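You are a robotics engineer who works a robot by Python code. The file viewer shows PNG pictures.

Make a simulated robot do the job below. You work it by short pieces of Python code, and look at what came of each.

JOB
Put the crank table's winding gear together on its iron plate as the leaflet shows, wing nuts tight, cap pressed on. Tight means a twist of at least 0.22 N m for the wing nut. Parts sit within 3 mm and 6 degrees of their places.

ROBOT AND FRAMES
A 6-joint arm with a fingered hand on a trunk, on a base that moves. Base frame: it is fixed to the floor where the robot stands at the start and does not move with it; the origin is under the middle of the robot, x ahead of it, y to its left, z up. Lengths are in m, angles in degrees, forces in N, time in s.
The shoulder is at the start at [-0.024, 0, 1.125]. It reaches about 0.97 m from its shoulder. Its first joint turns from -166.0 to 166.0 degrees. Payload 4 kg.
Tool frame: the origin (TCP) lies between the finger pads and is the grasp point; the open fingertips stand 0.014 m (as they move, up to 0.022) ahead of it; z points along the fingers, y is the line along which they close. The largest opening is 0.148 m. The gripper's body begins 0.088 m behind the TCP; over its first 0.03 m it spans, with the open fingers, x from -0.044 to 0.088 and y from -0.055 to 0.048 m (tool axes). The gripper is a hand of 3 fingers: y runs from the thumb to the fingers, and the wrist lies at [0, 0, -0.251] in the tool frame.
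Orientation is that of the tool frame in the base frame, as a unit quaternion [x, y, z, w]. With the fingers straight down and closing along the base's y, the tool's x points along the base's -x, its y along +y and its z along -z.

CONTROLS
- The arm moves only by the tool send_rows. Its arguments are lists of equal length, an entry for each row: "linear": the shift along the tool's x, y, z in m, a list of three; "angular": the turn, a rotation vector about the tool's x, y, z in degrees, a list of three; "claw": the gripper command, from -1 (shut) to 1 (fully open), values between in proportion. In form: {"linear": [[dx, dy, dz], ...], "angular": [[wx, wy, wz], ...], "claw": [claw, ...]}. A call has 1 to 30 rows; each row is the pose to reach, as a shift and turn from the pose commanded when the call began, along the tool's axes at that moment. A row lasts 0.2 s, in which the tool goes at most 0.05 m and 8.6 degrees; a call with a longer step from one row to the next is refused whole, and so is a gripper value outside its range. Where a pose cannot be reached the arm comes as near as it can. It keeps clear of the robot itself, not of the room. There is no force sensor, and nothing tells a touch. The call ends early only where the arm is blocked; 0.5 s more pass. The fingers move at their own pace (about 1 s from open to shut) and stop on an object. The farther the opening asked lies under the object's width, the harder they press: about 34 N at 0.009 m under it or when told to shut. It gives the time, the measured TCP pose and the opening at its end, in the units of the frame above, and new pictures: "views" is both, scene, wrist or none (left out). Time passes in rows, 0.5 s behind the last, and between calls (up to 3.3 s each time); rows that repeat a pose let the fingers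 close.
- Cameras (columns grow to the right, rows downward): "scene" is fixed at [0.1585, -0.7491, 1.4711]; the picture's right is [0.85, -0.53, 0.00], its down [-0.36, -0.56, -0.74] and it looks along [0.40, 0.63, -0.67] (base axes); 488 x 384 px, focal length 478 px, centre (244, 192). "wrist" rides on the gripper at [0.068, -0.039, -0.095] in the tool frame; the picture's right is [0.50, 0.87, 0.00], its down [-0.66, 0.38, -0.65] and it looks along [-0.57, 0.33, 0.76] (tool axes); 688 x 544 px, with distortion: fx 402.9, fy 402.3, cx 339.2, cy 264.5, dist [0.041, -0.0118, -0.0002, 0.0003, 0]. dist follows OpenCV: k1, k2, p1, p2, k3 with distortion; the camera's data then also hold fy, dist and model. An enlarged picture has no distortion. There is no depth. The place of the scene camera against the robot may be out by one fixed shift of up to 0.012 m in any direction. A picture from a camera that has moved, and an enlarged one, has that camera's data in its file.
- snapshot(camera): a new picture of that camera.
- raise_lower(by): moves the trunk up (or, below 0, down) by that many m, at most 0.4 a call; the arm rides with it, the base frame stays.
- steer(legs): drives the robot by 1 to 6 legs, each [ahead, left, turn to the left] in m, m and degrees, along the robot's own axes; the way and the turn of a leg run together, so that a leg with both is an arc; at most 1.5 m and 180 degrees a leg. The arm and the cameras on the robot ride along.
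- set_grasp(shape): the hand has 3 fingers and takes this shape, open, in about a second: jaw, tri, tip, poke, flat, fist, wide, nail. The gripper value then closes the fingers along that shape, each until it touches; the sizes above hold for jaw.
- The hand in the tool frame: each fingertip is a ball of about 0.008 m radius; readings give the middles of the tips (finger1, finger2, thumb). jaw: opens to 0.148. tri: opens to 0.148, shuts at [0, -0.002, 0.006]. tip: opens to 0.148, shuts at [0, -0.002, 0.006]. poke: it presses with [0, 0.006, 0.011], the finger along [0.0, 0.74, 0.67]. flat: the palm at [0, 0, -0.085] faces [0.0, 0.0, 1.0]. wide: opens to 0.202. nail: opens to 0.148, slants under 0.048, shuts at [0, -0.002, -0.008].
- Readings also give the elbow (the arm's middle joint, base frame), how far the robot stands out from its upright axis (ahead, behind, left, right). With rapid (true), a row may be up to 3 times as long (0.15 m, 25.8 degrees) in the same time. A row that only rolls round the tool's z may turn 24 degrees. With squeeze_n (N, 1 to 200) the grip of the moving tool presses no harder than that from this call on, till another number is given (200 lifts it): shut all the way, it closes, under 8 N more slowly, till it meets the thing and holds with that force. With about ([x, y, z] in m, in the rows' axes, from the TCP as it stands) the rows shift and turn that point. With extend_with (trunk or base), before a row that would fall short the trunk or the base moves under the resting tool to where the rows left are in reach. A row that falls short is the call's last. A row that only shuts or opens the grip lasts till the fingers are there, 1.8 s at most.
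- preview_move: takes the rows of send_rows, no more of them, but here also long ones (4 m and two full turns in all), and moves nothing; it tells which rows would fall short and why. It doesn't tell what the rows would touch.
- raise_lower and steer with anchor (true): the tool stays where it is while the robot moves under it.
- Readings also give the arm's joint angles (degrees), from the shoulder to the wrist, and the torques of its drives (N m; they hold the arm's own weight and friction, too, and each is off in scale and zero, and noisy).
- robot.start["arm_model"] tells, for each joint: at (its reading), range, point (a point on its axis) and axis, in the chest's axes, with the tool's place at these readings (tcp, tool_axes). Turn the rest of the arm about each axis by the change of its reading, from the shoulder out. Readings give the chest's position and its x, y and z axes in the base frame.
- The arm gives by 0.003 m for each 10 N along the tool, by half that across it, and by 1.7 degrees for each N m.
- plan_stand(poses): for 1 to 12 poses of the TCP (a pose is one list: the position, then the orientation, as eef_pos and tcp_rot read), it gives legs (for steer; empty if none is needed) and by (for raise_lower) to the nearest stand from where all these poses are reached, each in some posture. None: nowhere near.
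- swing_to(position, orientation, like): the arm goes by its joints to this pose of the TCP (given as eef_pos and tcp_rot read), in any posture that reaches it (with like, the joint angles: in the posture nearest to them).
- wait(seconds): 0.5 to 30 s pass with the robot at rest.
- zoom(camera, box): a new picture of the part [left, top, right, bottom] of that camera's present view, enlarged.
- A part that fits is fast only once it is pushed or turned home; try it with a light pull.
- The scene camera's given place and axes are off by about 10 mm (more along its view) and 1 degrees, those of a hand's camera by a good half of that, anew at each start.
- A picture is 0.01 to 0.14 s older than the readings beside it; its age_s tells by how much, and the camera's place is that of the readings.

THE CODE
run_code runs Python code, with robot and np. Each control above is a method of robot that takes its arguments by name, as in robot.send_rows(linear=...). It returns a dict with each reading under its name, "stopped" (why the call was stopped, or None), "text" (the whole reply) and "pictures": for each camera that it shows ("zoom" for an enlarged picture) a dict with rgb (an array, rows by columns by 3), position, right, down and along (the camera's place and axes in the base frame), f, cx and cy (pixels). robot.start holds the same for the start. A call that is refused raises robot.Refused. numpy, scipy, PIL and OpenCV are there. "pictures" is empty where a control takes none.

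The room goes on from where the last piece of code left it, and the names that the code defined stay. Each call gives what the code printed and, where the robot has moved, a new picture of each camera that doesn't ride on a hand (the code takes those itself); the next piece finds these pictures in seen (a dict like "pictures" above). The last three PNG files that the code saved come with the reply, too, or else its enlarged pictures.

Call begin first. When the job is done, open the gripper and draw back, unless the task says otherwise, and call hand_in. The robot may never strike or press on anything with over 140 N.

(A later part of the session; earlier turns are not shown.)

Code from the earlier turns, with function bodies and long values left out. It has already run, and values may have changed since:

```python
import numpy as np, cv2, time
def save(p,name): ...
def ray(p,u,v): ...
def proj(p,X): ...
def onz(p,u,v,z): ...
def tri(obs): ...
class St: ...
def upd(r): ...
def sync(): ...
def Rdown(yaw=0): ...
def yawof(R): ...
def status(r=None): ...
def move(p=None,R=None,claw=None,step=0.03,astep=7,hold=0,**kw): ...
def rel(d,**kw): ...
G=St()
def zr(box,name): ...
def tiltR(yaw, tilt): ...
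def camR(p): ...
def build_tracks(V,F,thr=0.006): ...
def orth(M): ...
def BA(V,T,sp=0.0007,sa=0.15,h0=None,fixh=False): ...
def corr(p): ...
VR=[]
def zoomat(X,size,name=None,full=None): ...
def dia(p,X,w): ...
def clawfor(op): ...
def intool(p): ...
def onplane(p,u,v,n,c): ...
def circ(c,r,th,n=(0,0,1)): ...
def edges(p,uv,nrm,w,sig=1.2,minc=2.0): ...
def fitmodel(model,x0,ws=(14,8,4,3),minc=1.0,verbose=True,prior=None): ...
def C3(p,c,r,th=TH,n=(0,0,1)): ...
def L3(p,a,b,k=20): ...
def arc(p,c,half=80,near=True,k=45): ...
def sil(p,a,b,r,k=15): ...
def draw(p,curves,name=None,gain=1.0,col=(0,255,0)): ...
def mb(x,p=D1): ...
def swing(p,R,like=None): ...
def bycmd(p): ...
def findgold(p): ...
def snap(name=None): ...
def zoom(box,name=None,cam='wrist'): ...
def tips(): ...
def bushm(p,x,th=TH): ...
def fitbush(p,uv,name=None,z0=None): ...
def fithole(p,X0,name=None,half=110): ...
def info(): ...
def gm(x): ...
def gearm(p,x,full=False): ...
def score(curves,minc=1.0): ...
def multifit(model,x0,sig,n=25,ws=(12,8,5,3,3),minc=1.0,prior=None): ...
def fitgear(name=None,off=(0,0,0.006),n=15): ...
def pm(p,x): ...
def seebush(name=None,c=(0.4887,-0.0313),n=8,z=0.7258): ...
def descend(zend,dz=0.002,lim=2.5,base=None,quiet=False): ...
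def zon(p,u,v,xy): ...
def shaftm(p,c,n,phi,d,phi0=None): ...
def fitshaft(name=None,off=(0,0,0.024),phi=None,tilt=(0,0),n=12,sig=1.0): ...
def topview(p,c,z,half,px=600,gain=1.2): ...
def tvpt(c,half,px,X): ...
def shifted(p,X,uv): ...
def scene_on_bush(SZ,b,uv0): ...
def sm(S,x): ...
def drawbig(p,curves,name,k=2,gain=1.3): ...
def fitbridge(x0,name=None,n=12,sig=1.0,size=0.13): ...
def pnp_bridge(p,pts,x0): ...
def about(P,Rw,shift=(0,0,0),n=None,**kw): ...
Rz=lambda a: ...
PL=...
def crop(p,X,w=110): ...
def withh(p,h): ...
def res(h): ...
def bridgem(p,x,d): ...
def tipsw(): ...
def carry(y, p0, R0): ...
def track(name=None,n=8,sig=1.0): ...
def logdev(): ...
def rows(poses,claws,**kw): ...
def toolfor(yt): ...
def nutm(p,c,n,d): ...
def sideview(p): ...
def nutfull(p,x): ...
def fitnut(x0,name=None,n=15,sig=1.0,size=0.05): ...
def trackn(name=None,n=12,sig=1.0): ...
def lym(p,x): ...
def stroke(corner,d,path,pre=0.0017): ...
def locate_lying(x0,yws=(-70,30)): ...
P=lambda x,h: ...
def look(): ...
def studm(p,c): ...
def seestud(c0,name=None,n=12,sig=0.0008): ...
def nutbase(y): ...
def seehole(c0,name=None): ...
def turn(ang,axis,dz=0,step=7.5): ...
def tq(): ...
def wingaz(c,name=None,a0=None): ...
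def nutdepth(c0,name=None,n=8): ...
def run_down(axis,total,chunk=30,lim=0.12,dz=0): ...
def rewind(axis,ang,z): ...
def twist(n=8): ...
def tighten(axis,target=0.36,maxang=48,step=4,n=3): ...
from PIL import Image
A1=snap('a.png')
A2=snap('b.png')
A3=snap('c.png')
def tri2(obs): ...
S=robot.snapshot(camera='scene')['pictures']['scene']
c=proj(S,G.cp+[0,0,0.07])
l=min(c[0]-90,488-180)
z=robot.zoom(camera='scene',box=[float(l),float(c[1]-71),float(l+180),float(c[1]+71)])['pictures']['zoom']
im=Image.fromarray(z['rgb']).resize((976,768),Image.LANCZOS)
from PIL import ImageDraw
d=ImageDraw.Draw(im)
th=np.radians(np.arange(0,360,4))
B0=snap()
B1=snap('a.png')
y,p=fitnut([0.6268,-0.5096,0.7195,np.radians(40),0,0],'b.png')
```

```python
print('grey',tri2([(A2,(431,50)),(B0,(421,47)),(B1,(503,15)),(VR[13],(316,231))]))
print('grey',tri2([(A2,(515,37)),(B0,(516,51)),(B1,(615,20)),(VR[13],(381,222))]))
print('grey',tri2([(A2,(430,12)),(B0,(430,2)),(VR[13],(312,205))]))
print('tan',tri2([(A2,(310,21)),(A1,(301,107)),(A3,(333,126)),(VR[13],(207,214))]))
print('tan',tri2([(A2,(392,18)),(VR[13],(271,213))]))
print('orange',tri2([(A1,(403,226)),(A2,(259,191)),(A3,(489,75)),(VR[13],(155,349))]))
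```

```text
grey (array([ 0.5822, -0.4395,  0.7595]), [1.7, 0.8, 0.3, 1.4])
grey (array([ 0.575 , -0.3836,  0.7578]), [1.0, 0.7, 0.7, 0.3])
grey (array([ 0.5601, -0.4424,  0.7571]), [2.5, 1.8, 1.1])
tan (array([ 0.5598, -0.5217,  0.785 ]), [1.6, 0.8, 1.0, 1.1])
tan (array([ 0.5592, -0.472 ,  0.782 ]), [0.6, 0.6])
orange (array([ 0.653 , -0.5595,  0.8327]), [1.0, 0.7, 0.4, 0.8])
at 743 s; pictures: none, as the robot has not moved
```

```python
move([0.6274,-0.5097,0.80],Rdown(-19.8),step=0.02,hold=1); status()
y,p=fitnut(y)
move([0.6274,-0.5097,0.765],step=0.01,hold=1); info()
y,p=fitnut(y); snap('a.png')
z=robot.zoom(camera='scene',box=[330,230,488,354]); Image.fromarray(z['pictures']['zoom']['rgb']).resize((976,768),Image.LANCZOS).save('b.png')
```

```text
t 744.9 p [ 0.6269 -0.5111  0.8012] yaw -19.9 z-axis [-0.002  0.    -1.   ] open 0.0313 stop None q [10.1, 60.5, 0.0, 57.6, 1.8, 54.2, -81.0]
  score 298 of 347
nut [ 627.2508 -509.0189  718.5241] ypr [40.6532 -0.1441  0.0053] rel [ -0.1492   0.6811 -81.4759]
cmd z 0.7650 dev [ 0.7  0.  -1.5] dyaw -0.12 tq [1.85, -29.16, -0.1, -5.75, 0.07, -0.06, -0.13] tip r [22.7 23.5 24.4] z [-7.8 -8.3 -7.8]
  score 292 of 347
nut [ 627.1641 -509.8167  719.5349] ypr [40.9905  0.0341 -0.1703] rel [ -0.2359  -0.1167 -45.4651]
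at 746 s; pictures: scene, a.png, b.png
```

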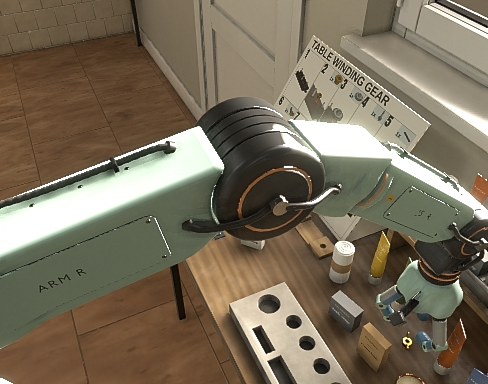

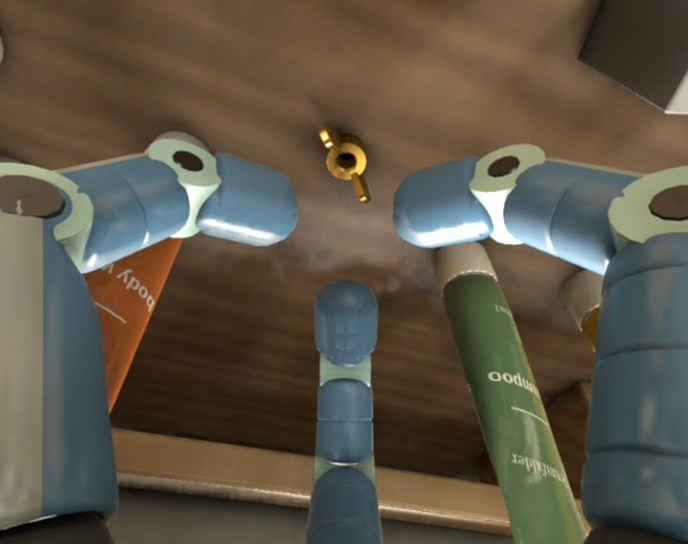

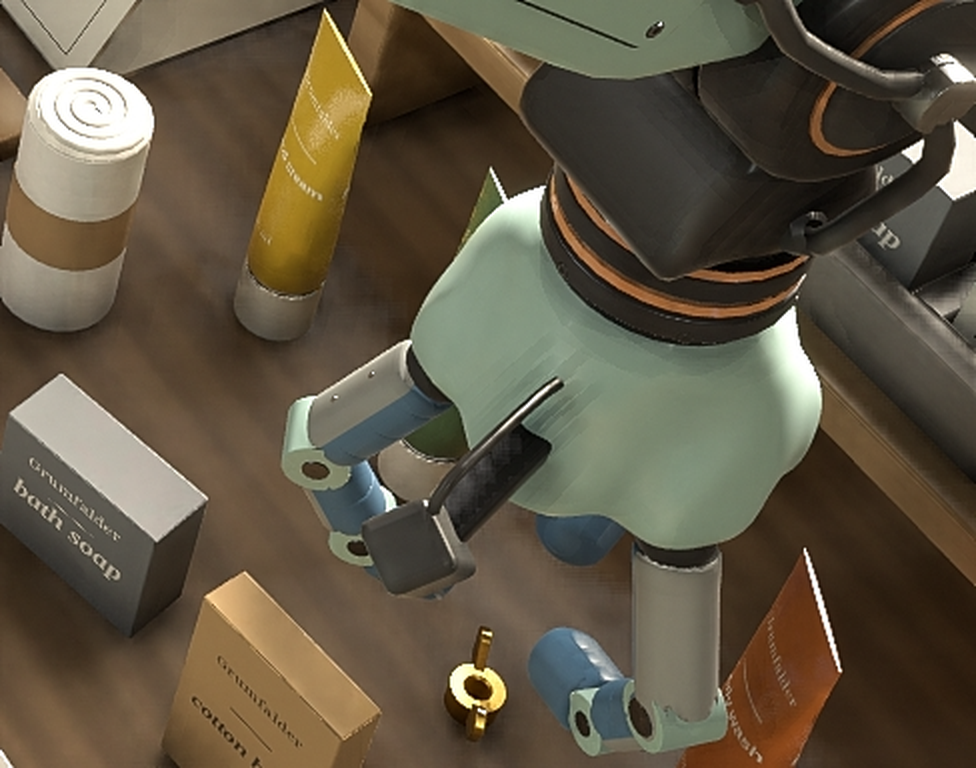

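```python
move([0.6272,-0.5097,0.738],Rdown(-19.3),step=0.006,hold=1); info()
y,p=fitnut(y)
z=robot.zoom(camera='scene',box=[330,250,488,374]); Image.fromarray(z['pictures']['zoom']['rgb']).resize((976,768),Image.LANCZOS).save('b.png')
move([y[0],y[1],0.718],step=0.004,hold=1); info()
y,p=fitnut(y); snap('a.png')
z=robot.zoom(camera='scene',box=[330,250,488,374]); Image.fromarray(z['pictures']['zoom']['rgb']).resize((976,768),Image.LANCZOS).save('c.png')
```

```text
cmd z 0.7380 dev [ 1.  -0.4  0.7] dyaw -0.28 tq [1.24, -28.55, 0.02, -5.61, 0.02, -0.03, -0.1] tip r [22.7 23.5 24.4] z [-7.8 -8.3 -7.8]
  score 291 of 347
nut [ 627.5359 -509.3267  718.4912] ypr [41.0186  0.078  -0.1233] rel [  0.3359   0.3733 -19.5088]
cmd z 0.7180 dev [ 0.6 -1.   0.2] dyaw -0.28 tq [1.39, -28.89, -0.08, -5.71, 0.0, 0.0, -0.1] tip r [22.7 23.5 24.4] z [-7.8 -8.3 -7.8]
  score 245 of 347
nut [ 626.896  -509.2608  718.2358] ypr [40.578   0.2373 -0.2289] rel [-0.6399  0.0659  0.2358]
at 749 s; pictures: scene, b.png, a.png, c.png
```

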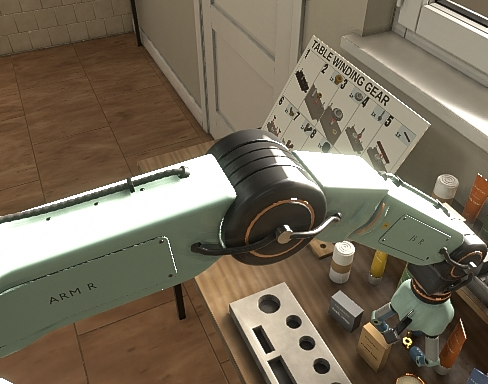

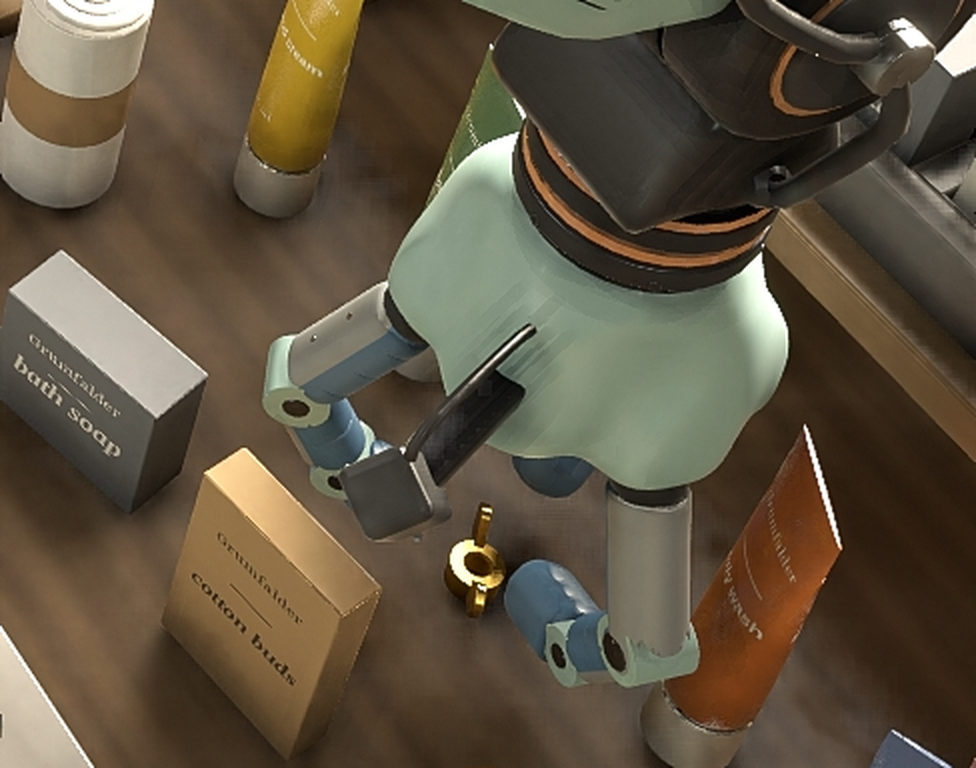

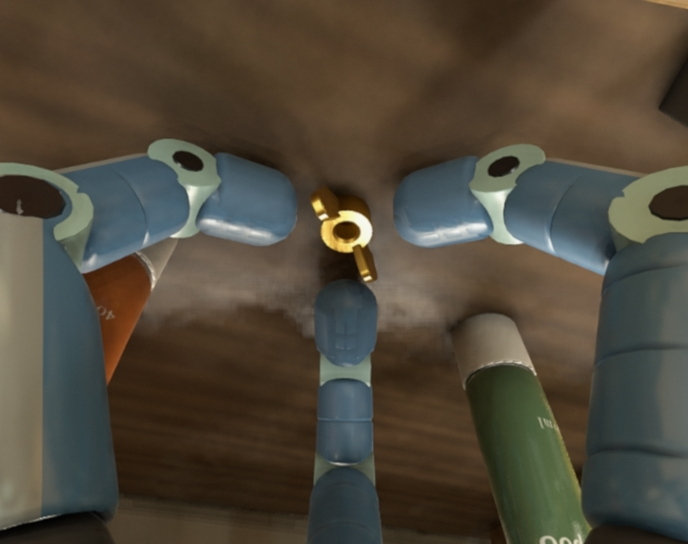

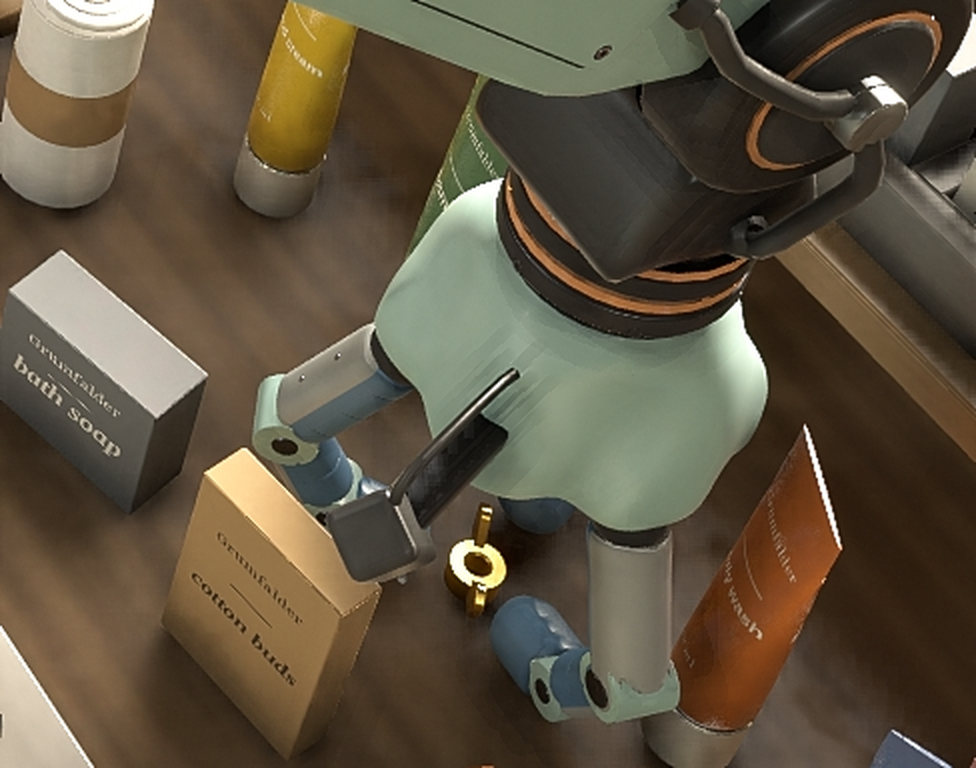

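```python
move([0.6272,-0.5093,0.712],step=0.003,hold=1); info()
descend(0.7078,dz=0.0014,lim=2.6)
y,p=fitnut(y,'b.png'); snap('a.png')
```

```text
cmd z 0.7120 dev [ 1.9 -0.4  0.8] dyaw -0.28 tq [1.67, -29.25, 0.05, -5.55, 0.07, -0.04, -0.13] tip r [22.7 23.5 24.4] z [-7.8 -8.3 -7.8]
cmd z 0.7106 dev [ 0.9 -0.5  0.1] dyaw -0.28 tq [1.3, -29.18, -0.04, -5.6, -0.02, -0.01, -0.06] tip r [22.7 23.5 24.4] z [-7.8 -8.3 -7.8]
cmd z 0.7092 dev [ 0.9 -0.4  1.3] dyaw -0.28 tq [1.8, -28.07, -0.05, -4.89, 0.09, -0.02, -0.12] tip r [22.7 23.5 24.4] z [-7.5 -8.3 -7.8]
cmd z 0.7078 dev [0.4 0.5 1.4] dyaw -0.28 tq [1.11, -26.33, -0.06, -3.66, 0.06, 0.26, -0.08] tip r [24.2 23.7 24.4] z [-7.9 -7.7 -7.8]
contact at cmd z 0.7078 dtq 2.92
  score 236 of 347
nut [ 626.2786 -509.6696  716.8419] ypr [40.5165  0.1982 -0.1588] rel [-0.9214 -0.3696  9.0419]
at 752 s; pictures: scene, b.png, a.png
```

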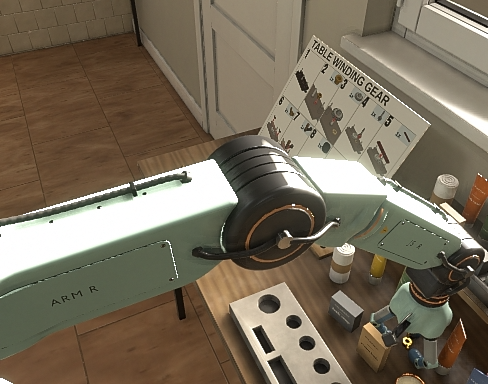

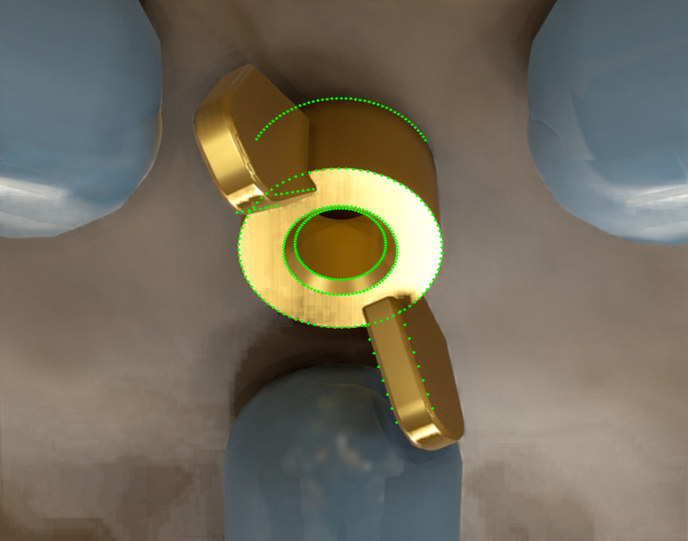

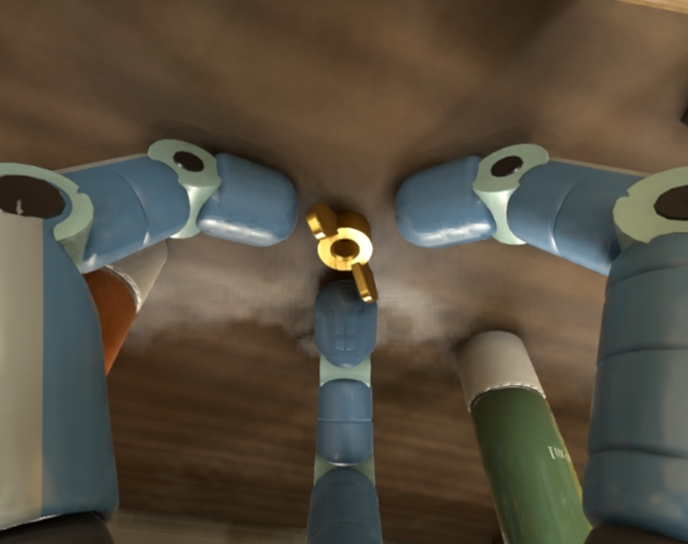

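```python
move([0.6270,-0.5094,0.7087],hold=1); info()
move(claw=-1,squeeze_n=4,hold=8); info()
y,p=fitnut(y+np.r_[0,0,0.001,0,0,0],'b.png',sig=1.5); snap('a.png')
```

```text
cmd z 0.7087 dev [0.2 0.2 0.5] dyaw -0.15 tq [2.27, -26.71, -0.05, -4.65, -0.06, 0.18, -0.11] tip r [24.2 23.7 24.4] z [-7.9 -7.7 -7.8]
cmd z 0.7087 dev [1.  0.  0.4] dyaw -0.28 tq [2.07, -27.73, 0.06, -5.2, -0.06, -0.14, -0.11] tip r [14.  12.9 13.7] z [-7.2 -8.6 -8.7]
  score 198 of 347
nut [ 626.3206 -508.5138  717.8832] ypr [36.5521 -0.5224 -0.8902] rel [-0.6794  0.8862  9.1832]
at 754 s; pictures: scene, b.png, a.png
```

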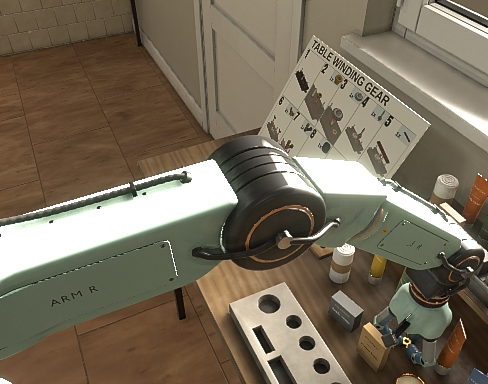

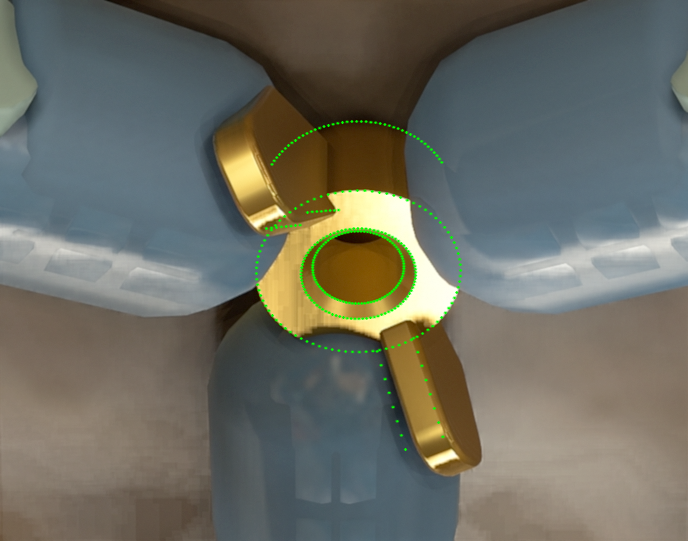

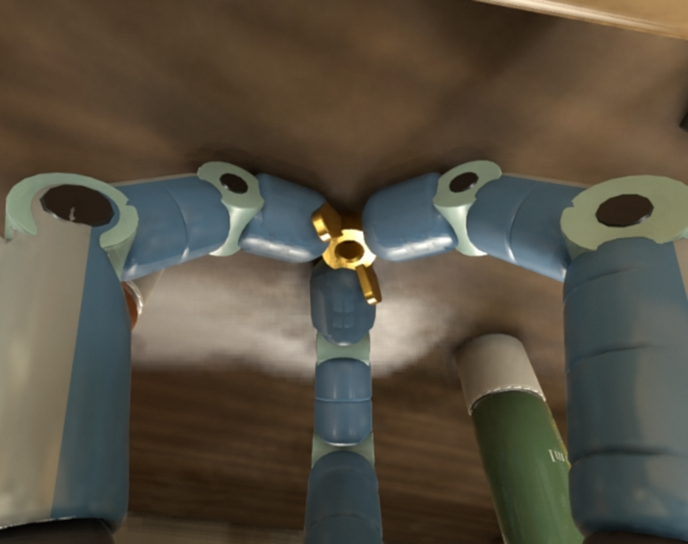

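```python
y[3]=np.radians(40)
G.hold=(y,G.cp.copy(),G.cR)
move([0.6270,-0.5094,0.72],step=0.003,hold=1); info(); y=trackn()
move([0.6270,-0.5094,0.76],step=0.008,hold=1); y=trackn()
move([0.6270,-0.5094,0.87],step=0.015,hold=1); info(); y=trackn('b.png'); snap('a.png')
```

```text
cmd z 0.7200 dev [ 0.1 -0.2  0.2] dyaw -0.28 tq [1.4, -28.62, 0.15, -5.79, 0.05, 0.06, -0.08] tip r [14.  12.9 13.7] z [-7.2 -8.6 -8.7]
  score 209 of 347
nut [ 626.0704 -508.532   729.3222] ypr [42.3238 -0.3357 -1.4383] rel [-0.9296  0.868   9.3222]
   in tool [ 1.1643  0.512  -9.3222] [118.3762   0.3357 178.5617]
  score 213 of 347
nut [ 626.2821 -508.2213  768.9848] ypr [41.3287  0.1427 -1.7363] rel [-0.7179  1.1787  8.9848]
   in tool [ 1.0671  0.8752 -8.9848] [119.3713  -0.1427 178.2637]
cmd z 0.8700 dev [ 0.  -0.6 -0.2] dyaw -0.15 tq [2.08, -27.52, 0.13, -6.52, 0.08, 0.09, -0.16] tip r [14.  12.9 13.7] z [-7.2 -8.6 -8.7]
  score 230 of 347
nut [ 626.1054 -508.2636  879.1975] ypr [41.1208  0.0956 -1.7936] rel [-0.8946  1.1364  9.1975]
   in tool [ 1.2199  0.7769 -9.1975] [119.5792  -0.0956 178.2064]
at 759 s; pictures: scene, b.png, a.png
```

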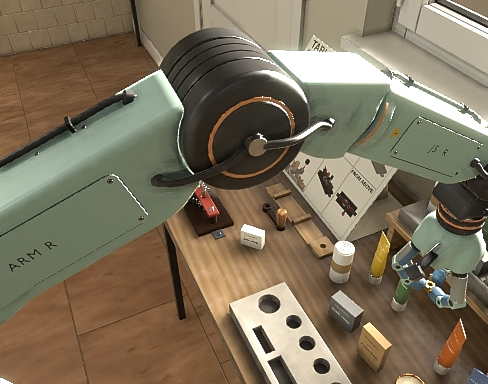

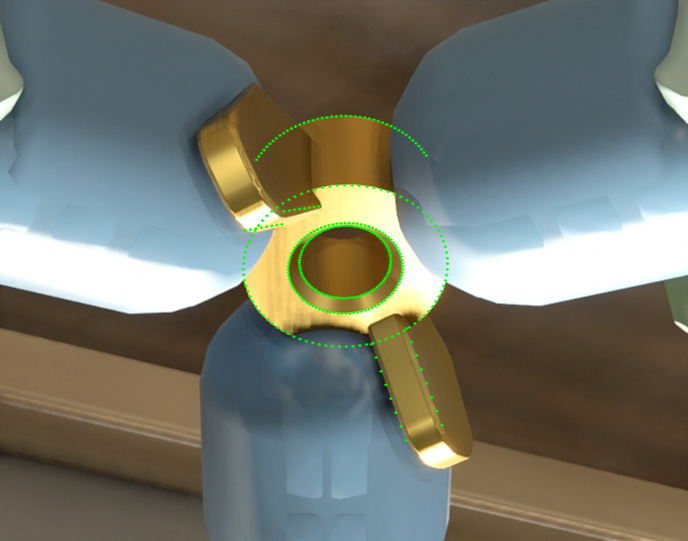

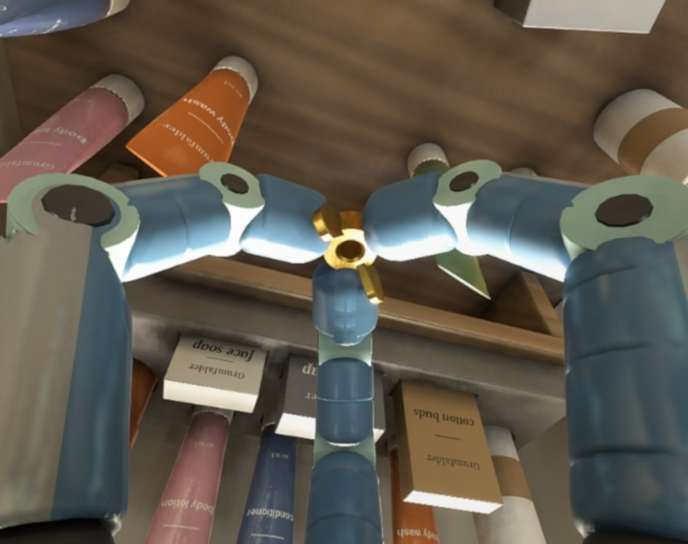

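```python
move([0.60,-0.50,0.89],step=0.02); move([0.484,-0.33,0.88],step=0.025,hold=1); status()
r=upd(robot.steer(legs=[[0,0.24,0]])); print(r['stopped'],r['robot x, y, heading']); sync(); status()
swing([0.482,-0.085,0.875],Rdown(-19.3),like=G.last['joint angles']); status()
y=trackn('b.png'); snap('a.png')
```

```text
t 761.6 p [ 0.483  -0.3311  0.8799] yaw -19.6 z-axis [-0.    -0.002 -1.   ] open 0.0118 stop None q [-7.1, 32.5, 0.0, 102.0, -1.7, 37.7, -62.1]
None [0.0003, -0.1499, -0.3]
t 764.2 p [ 0.484  -0.0895  0.8811] yaw -19.7 z-axis [-0.002 -0.002 -1.   ] open 0.0118 stop None q [-7.1, 32.6, 0.0, 101.8, -1.5, 37.9, -62.2]
t 764.9 p [ 0.4819 -0.0869  0.875 ] yaw -19.1 z-axis [-0.002  0.    -1.   ] open 0.0118 stop None q [-7.8, 33.0, 0.0, 102.1, -1.7, 37.2, -61.9]
  score 237 of 347
nut [481.333  -83.9476 884.1693] ypr [40.9927  0.0231 -0.4103] rel [-0.667   1.0524  9.1693]
   in tool [ 0.9773  0.7728 -9.1693] [119.7073  -0.0231 179.5897]
at 765 s; pictures: scene, b.png, a.png
```

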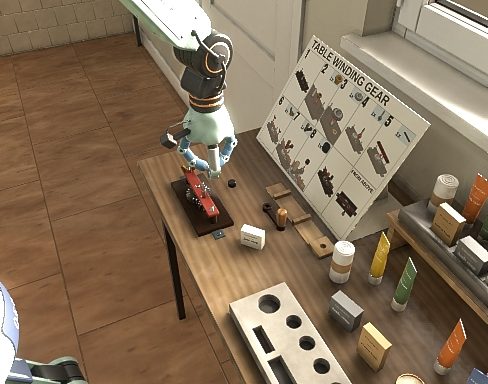

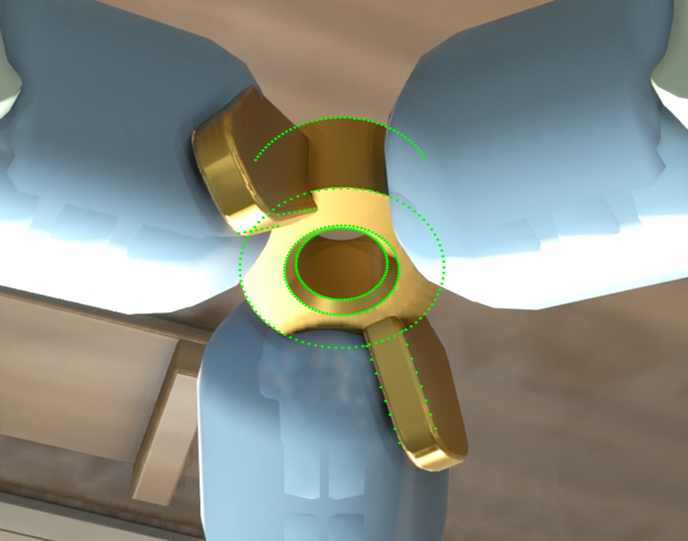

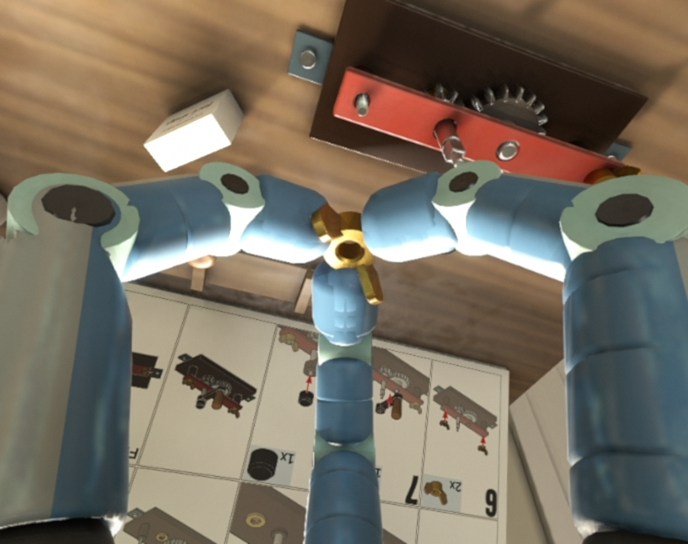

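```python
SR=np.array(PL['R']); print(SR)
move([0.4822,-0.0776,0.84],Rdown(25),hold=1)
y=trackn()
pt,Rt=toolfor(np.r_[SR[:2],0.81+0.009,y[3],y[4],y[5]]); print(pt)
move(pt,step=0.01,hold=1); info()
s1=seestud(SR,'b.png'); y=trackn('c.png'); snap('a.png')
print('base-stud',(nutbase(y)-s1)*1000)
```

```text
[ 0.4822 -0.0776  0.7692]
  score 242 of 347
nut [480.8973 -77.4642 849.3888] ypr [85.5973 -0.2358 -0.1885] rel [-1.3027  0.1358  9.3888]
   in tool [ 1.1232  0.6737 -9.3888] [119.4027   0.2358 179.8115]
[ 0.4835 -0.0777  0.8096]
cmd z 0.8096 dev [-1.4 -0.9 -0.4] dyaw -0.04 tq [0.68, -23.85, -0.05, -3.49, 0.03, -0.07, -0.08] tip r [14.  12.9 13.7] z [-8.7 -8.6 -8.7]
  score 31 of 75
stud [482.9277 -76.6639]
  score 241 of 347
nut [482.2309 -77.5574 818.9371] ypr [85.54   -0.1958 -0.2256] rel [-1.2718  0.1784  9.3259]
   in tool [ 1.0773  0.6992 -9.3259] [119.46     0.1958 179.7744]
base-stud [-0.6591 -0.8656 40.7372]
at 768 s; pictures: scene, b.png, c.png, a.png
```

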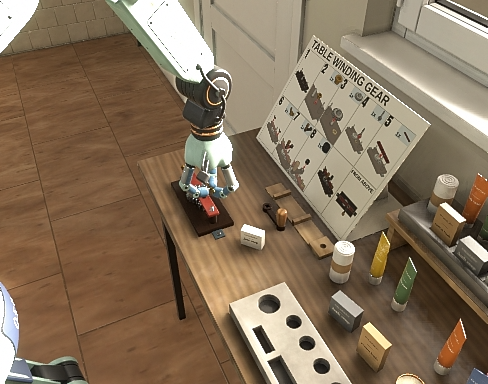

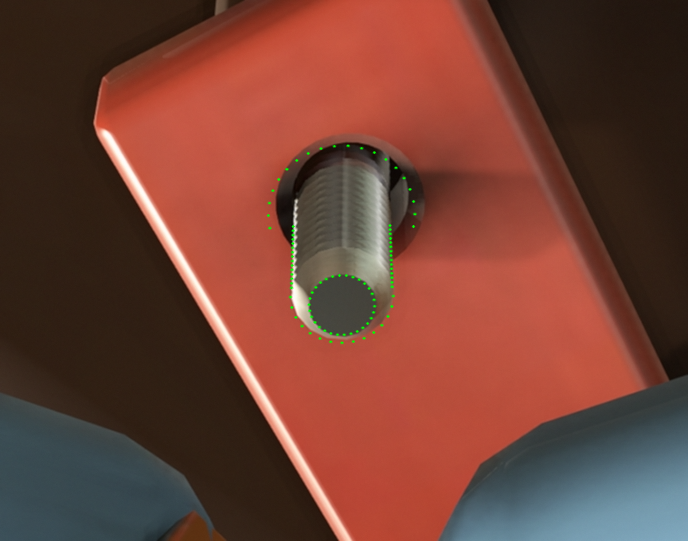

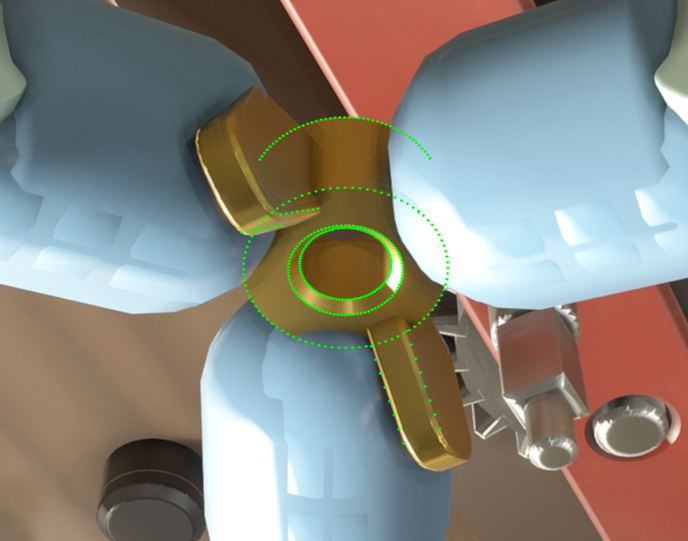

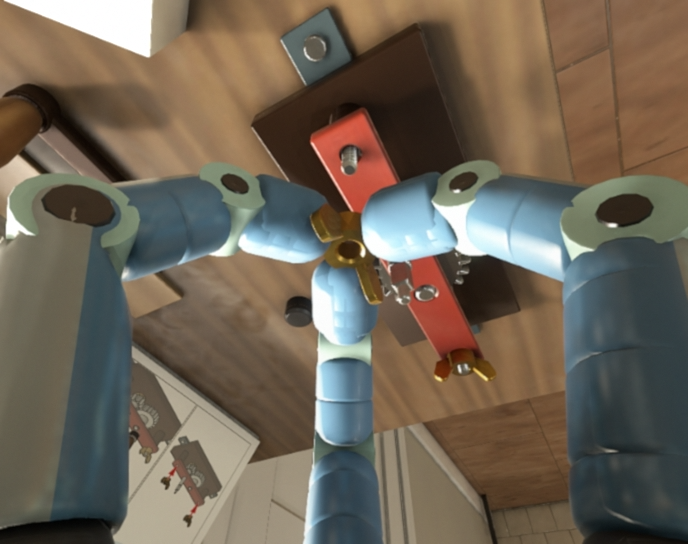

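```python
pt,Rt=toolfor(np.r_[s1[:2],0.786+0.009,y[3],y[4],y[5]])
move(pt,step=0.006,hold=1); info()
s2=seestud(s1,'b.png'); y=trackn('c.png'); snap('a.png')
print('base-stud',(nutbase(y)-s2)*1000)
```

```text
cmd z 0.7857 dev [ 1.5 -0.4 -1.2] dyaw -0.04 tq [0.83, -23.95, -0.09, -3.54, 0.08, -0.09, -0.15] tip r [14.  12.9 13.7] z [-8.7 -8.6 -8.7]
  score 37 of 75
stud [481.7899 -76.9062]
  score 245 of 347
nut [482.9368 -76.6535 794.9795] ypr [85.4781 -0.1437 -0.3194] rel [-1.2628  0.1888  9.3054]
   in tool [ 1.0647  0.7048 -9.3054] [119.5219   0.1437 179.6806]
base-stud [ 1.1987  0.2712 16.7797]
at 769 s; pictures: scene, b.png, c.png, a.png
```

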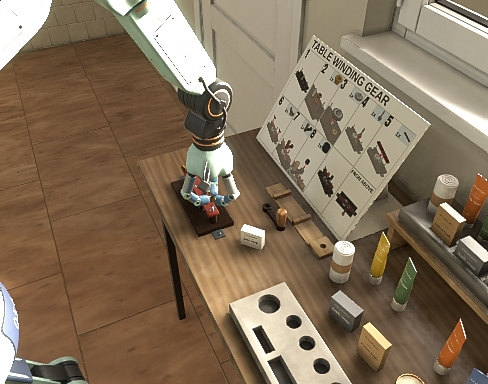

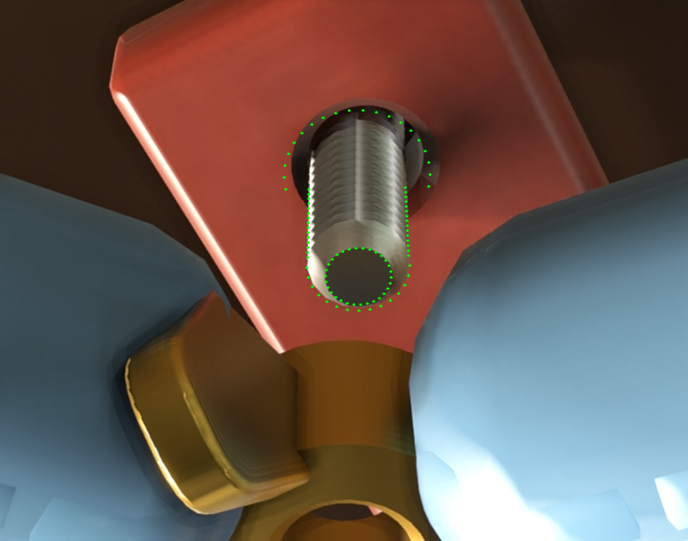

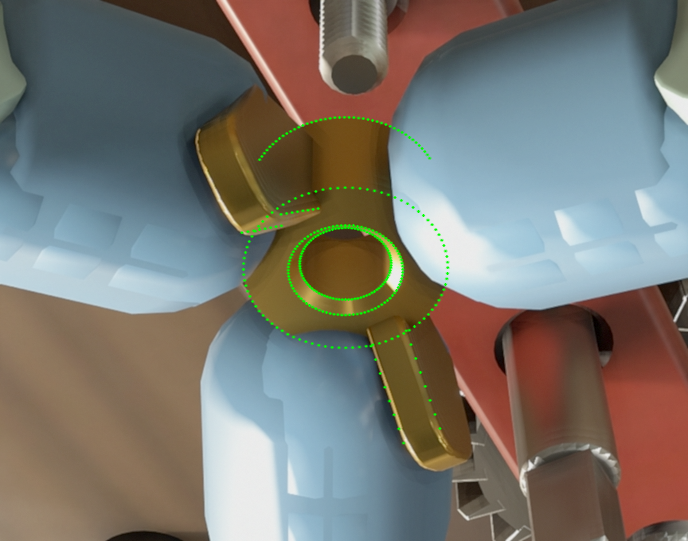

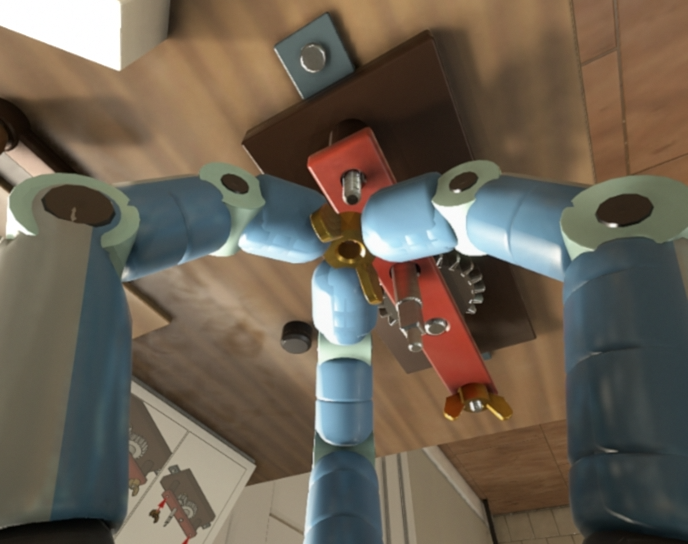

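```python
move(G.cp+[-0.0009,-0.0002,-0.005],step=0.003,hold=1); info()
s3=seestud(s2,'b.png'); y=trackn(); print('base-stud',(nutbase(y)-s3)*1000, G.cp)
```

```text
cmd z 0.7807 dev [ 0.4 -1.5 -1. ] dyaw -0.04 tq [0.48, -24.1, -0.02, -3.44, -0.01, -0.08, -0.07] tip r [14.  12.9 13.7] z [-8.7 -8.6 -8.7]
  score 42 of 75
stud [482.4707 -76.1613]
  score 237 of 347
nut [482.0143 -76.8931 790.0311] ypr [85.5806 -0.239  -0.2076] rel [-1.2853  0.1492  9.357 ]
   in tool [ 1.1018  0.6784 -9.357 ] [119.4194   0.239  179.7924]
base-stud [-0.421  -0.697  11.8312] [ 0.4833 -0.077   0.7807]
at 770 s; pictures: scene, b.png
```

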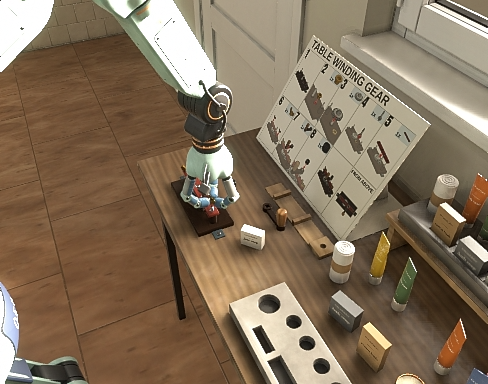

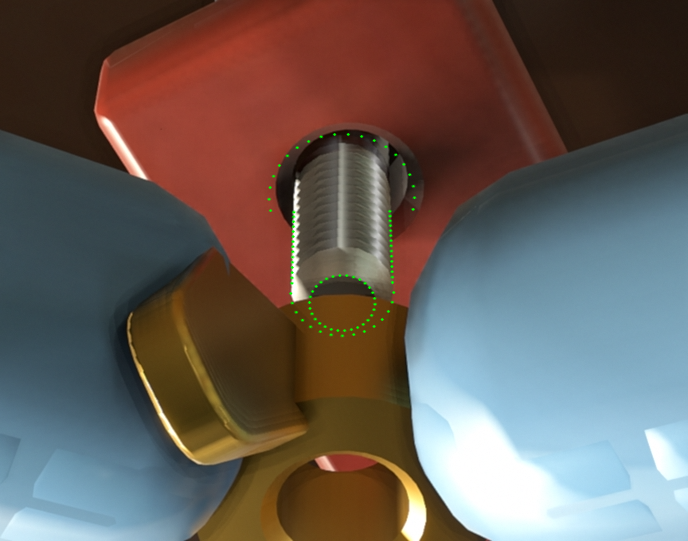

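```python
move([G.cp[0]+0.0002,G.cp[1]+0.0003,0.772],step=0.003,hold=1); info()
b0=twist(4)[0][1]
ok=descend(0.7655,dz=0.0016,lim=1.3,base=b0); y=trackn('b.png'); snap('a.png')
```

```text
cmd z 0.7720 dev [ 1.  -0.5  0.5] dyaw -0.04 tq [0.83, -24.33, -0.19, -3.42, 0.05, -0.06, -0.08] tip r [14.  12.9 13.7] z [-8.7 -8.6 -8.7]
cmd z 0.7704 dev [ 0.6  0.  -0.9] dyaw -0.04 tq [0.69, -23.93, -0.06, -3.55, 0.06, -0.04, -0.12] tip r [14.  12.9 13.7] z [-8.7 -8.6 -8.7]
cmd z 0.7688 dev [-1.2  0.1  0.1] dyaw -0.04 tq [0.67, -23.98, 0.13, -3.72, 0.04, -0.07, -0.14] tip r [14.  12.9 13.7] z [-8.7 -8.6 -8.7]
cmd z 0.7672 dev [1.1 0.2 0.1] dyaw -0.04 tq [0.61, -24.18, -0.01, -3.53, 0.07, -0.06, -0.1] tip r [14.  12.9 13.7] z [-8.7 -8.6 -8.7]
cmd z 0.7656 dev [-0.1  0.4  0.6] dyaw -0.04 tq [0.51, -23.95, -0.09, -3.43, 0.04, -0.07, -0.1] tip r [14.  12.9 13.7] z [-8.7 -8.6 -8.7]
cmd z 0.7655 dev [-0.1  0.3  0.5] dyaw -0.04 tq [0.67, -23.99, -0.06, -3.52, 0.05, 0.0, -0.13] tip r [14.  12.9 13.7] z [-8.7 -8.6 -8.7]
  score 240 of 347
nut [482.235  -76.56   774.8134] ypr [85.5089 -0.1531 -0.2913] rel [-1.2646  0.1824  9.3134]
   in tool [ 1.069   0.6997 -9.3134] [119.4911   0.1531 179.7087]
at 775 s; pictures: scene, b.png, a.png
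```

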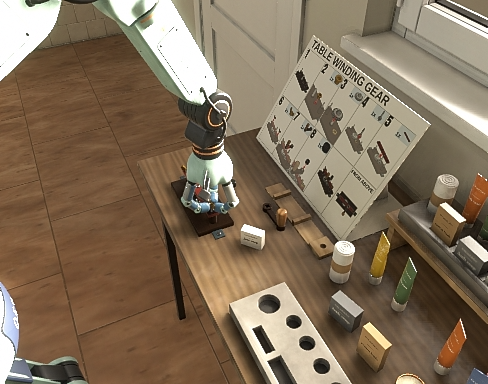

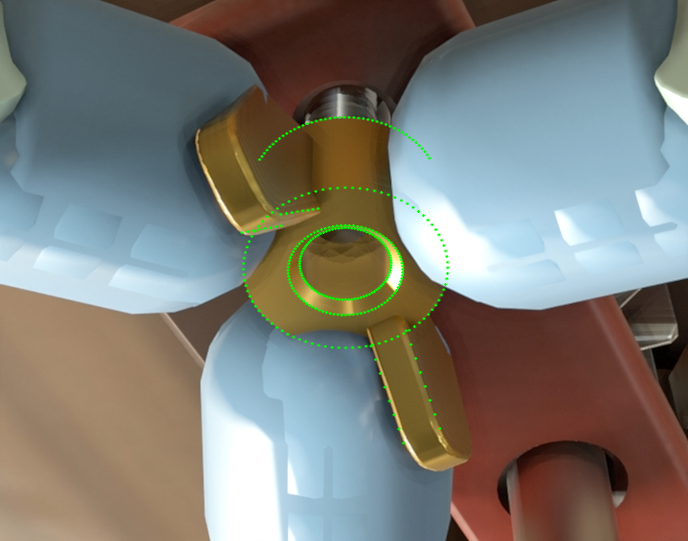

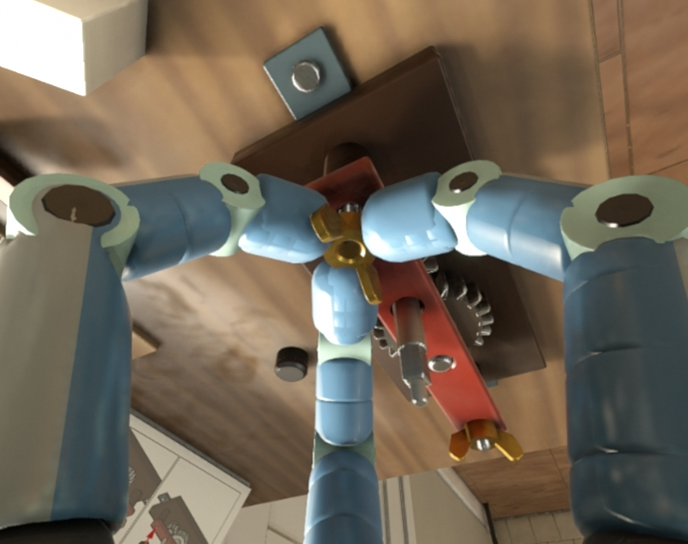

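```python
ok=descend(0.7602,dz=0.0011,lim=1.0,base=b0); y=trackn('b.png'); snap('a.png')
G.dep=-0.0009; x,p=nutdepth(y[:3],'c.png')
```

```text
cmd z 0.7644 dev [-0.3 -0.1 -0.1] dyaw -0.04 tq [0.56, -24.16, -0.05, -3.62, 0.03, -0.03, -0.09] tip r [14.  12.9 13.7] z [-8.7 -8.6 -8.7]
cmd z 0.7633 dev [ 0.2 -0.6  1.2] dyaw -0.04 tq [0.55, -24.26, 0.11, -3.6, 0.06, -0.05, -0.14] tip r [14.  12.9 13.7] z [-8.7 -8.6 -8.7]
cmd z 0.7622 dev [ 0.3 -0.6  1.3] dyaw -0.04 tq [0.96, -24.2, 0.03, -3.59, 0.03, -0.07, -0.11] tip r [14.  12.9 13.7] z [-8.7 -8.6 -8.7]
cmd z 0.7611 dev [-1.3  0.3 -0.5] dyaw -0.04 tq [0.32, -24.17, 0.12, -3.16, 0.13, 0.03, -0.14] tip r [14.  12.3 13.7] z [-8.7 -7.5 -8.7]
cmd z 0.7602 dev [0.1 0.  0.5] dyaw -0.04 tq [0.57, -23.4, 0.12, -3.28, 0.1, 0.03, -0.14] tip r [14.6 12.3 13.7] z [-8.9 -8.9 -8.7]
  score 233 of 347
nut [482.2089 -76.6893 769.697 ] ypr [85.5744 -0.2143  0.0994] rel [-1.2906  0.053   9.497 ]
   in tool [ 1.1473  0.5935 -9.497 ] [ 119.4256    0.2143 -179.9006]
  score 161 of 225
nut top [482.2472 -76.614  769.6131] stud tip over nut top -0.91
at 777 s; pictures: scene, b.png, a.png, c.png
```

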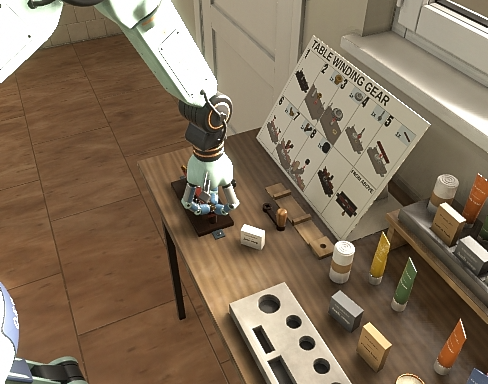

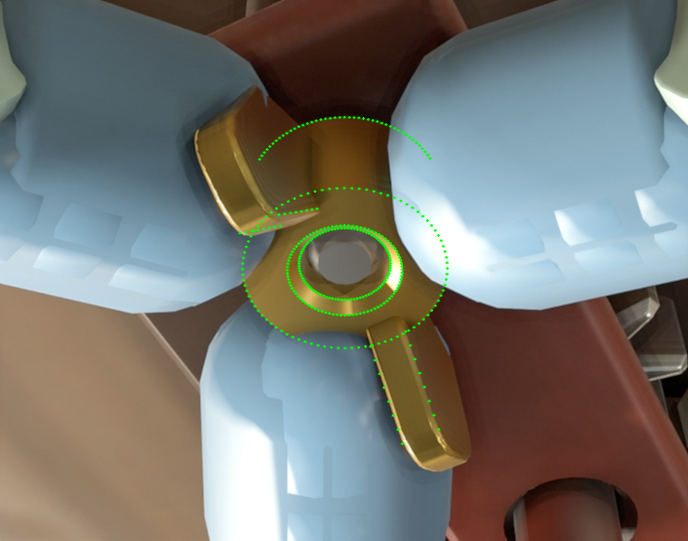

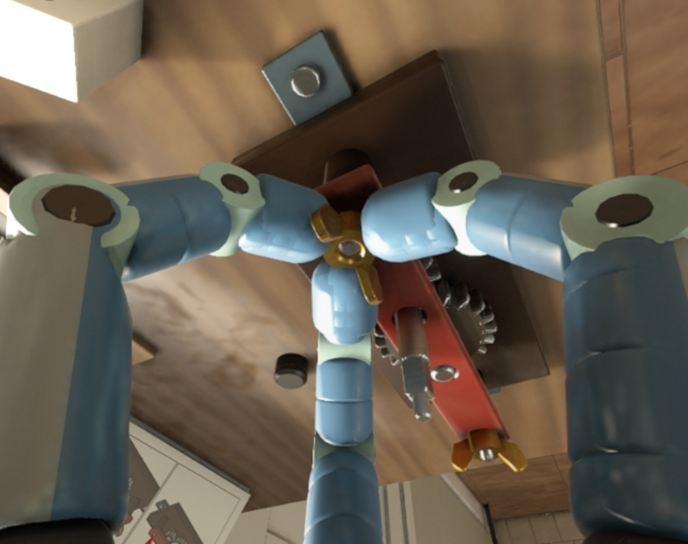

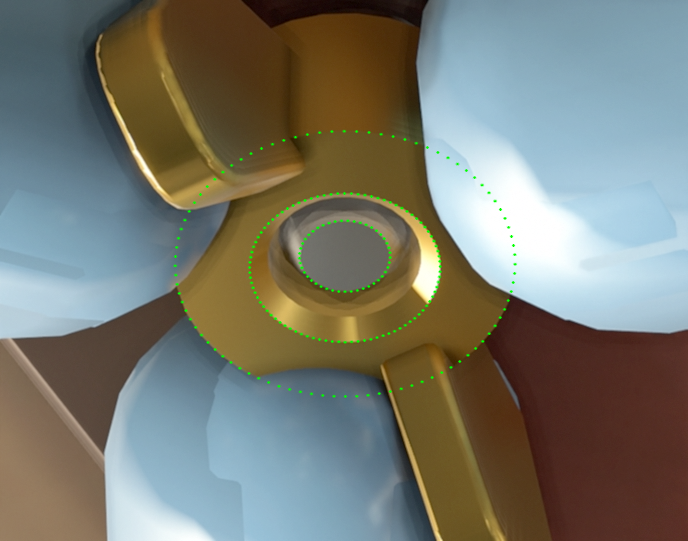

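```python
AX=np.array([0.48225,-0.0767])
turn(-60,AX,dz=-0.0003,step=5); tq()
x,p=nutdepth(np.r_[AX,x[2]]); snap('a.png')
move(claw=clawfor(0.042),hold=5); info()
a,xx=wingaz(np.r_[AX,x[2]],'b.png',25.5); x,p=nutdepth(xx)
move([AX[0],AX[1],0.7602],Rdown(23),astep=6,hold=1); 
a,xx=wingaz(np.r_[AX,x[2]],None,a); x,p=nutdepth(xx); snap('c.png')
```

```text
yaw -35.0 q7 -44.6 cmd z 0.7599 dev [ 0.8 -0.4  0.6] dyaw -0.02 tq [0.6, -23.6, 0.08, -3.21, 0.16, 0.01, -0.07] tip r [14.  12.3 13.7] z [-8.7 -8.9 -8.7]
  score 146 of 225
nut top [482.2054 -76.5699 769.7852] stud tip over nut top -0.76
cmd z 0.7599 dev [ 0.8 -0.4  0.3] dyaw 0.09 tq [0.75, -24.09, -0.07, -3.5, 0.06, 0.02, -0.13] tip r [28.5 29.4 28.6] z [-8.4 -8.2 -8.1]
  score 133 of 180
top [481.971  -76.5601 770.1207] wing az 27.5 score 33
  score 178 of 225
nut top [482.064  -76.5553 770.0199] stud tip over nut top -0.76
  score 141 of 180
top [482.2613 -76.8595 770.4048] wing az 28.5 score 54
  score 184 of 225
nut top [482.3106 -76.7941 770.3351] stud tip over nut top -0.73
at 785 s; pictures: scene, a.png, b.png, c.png
```

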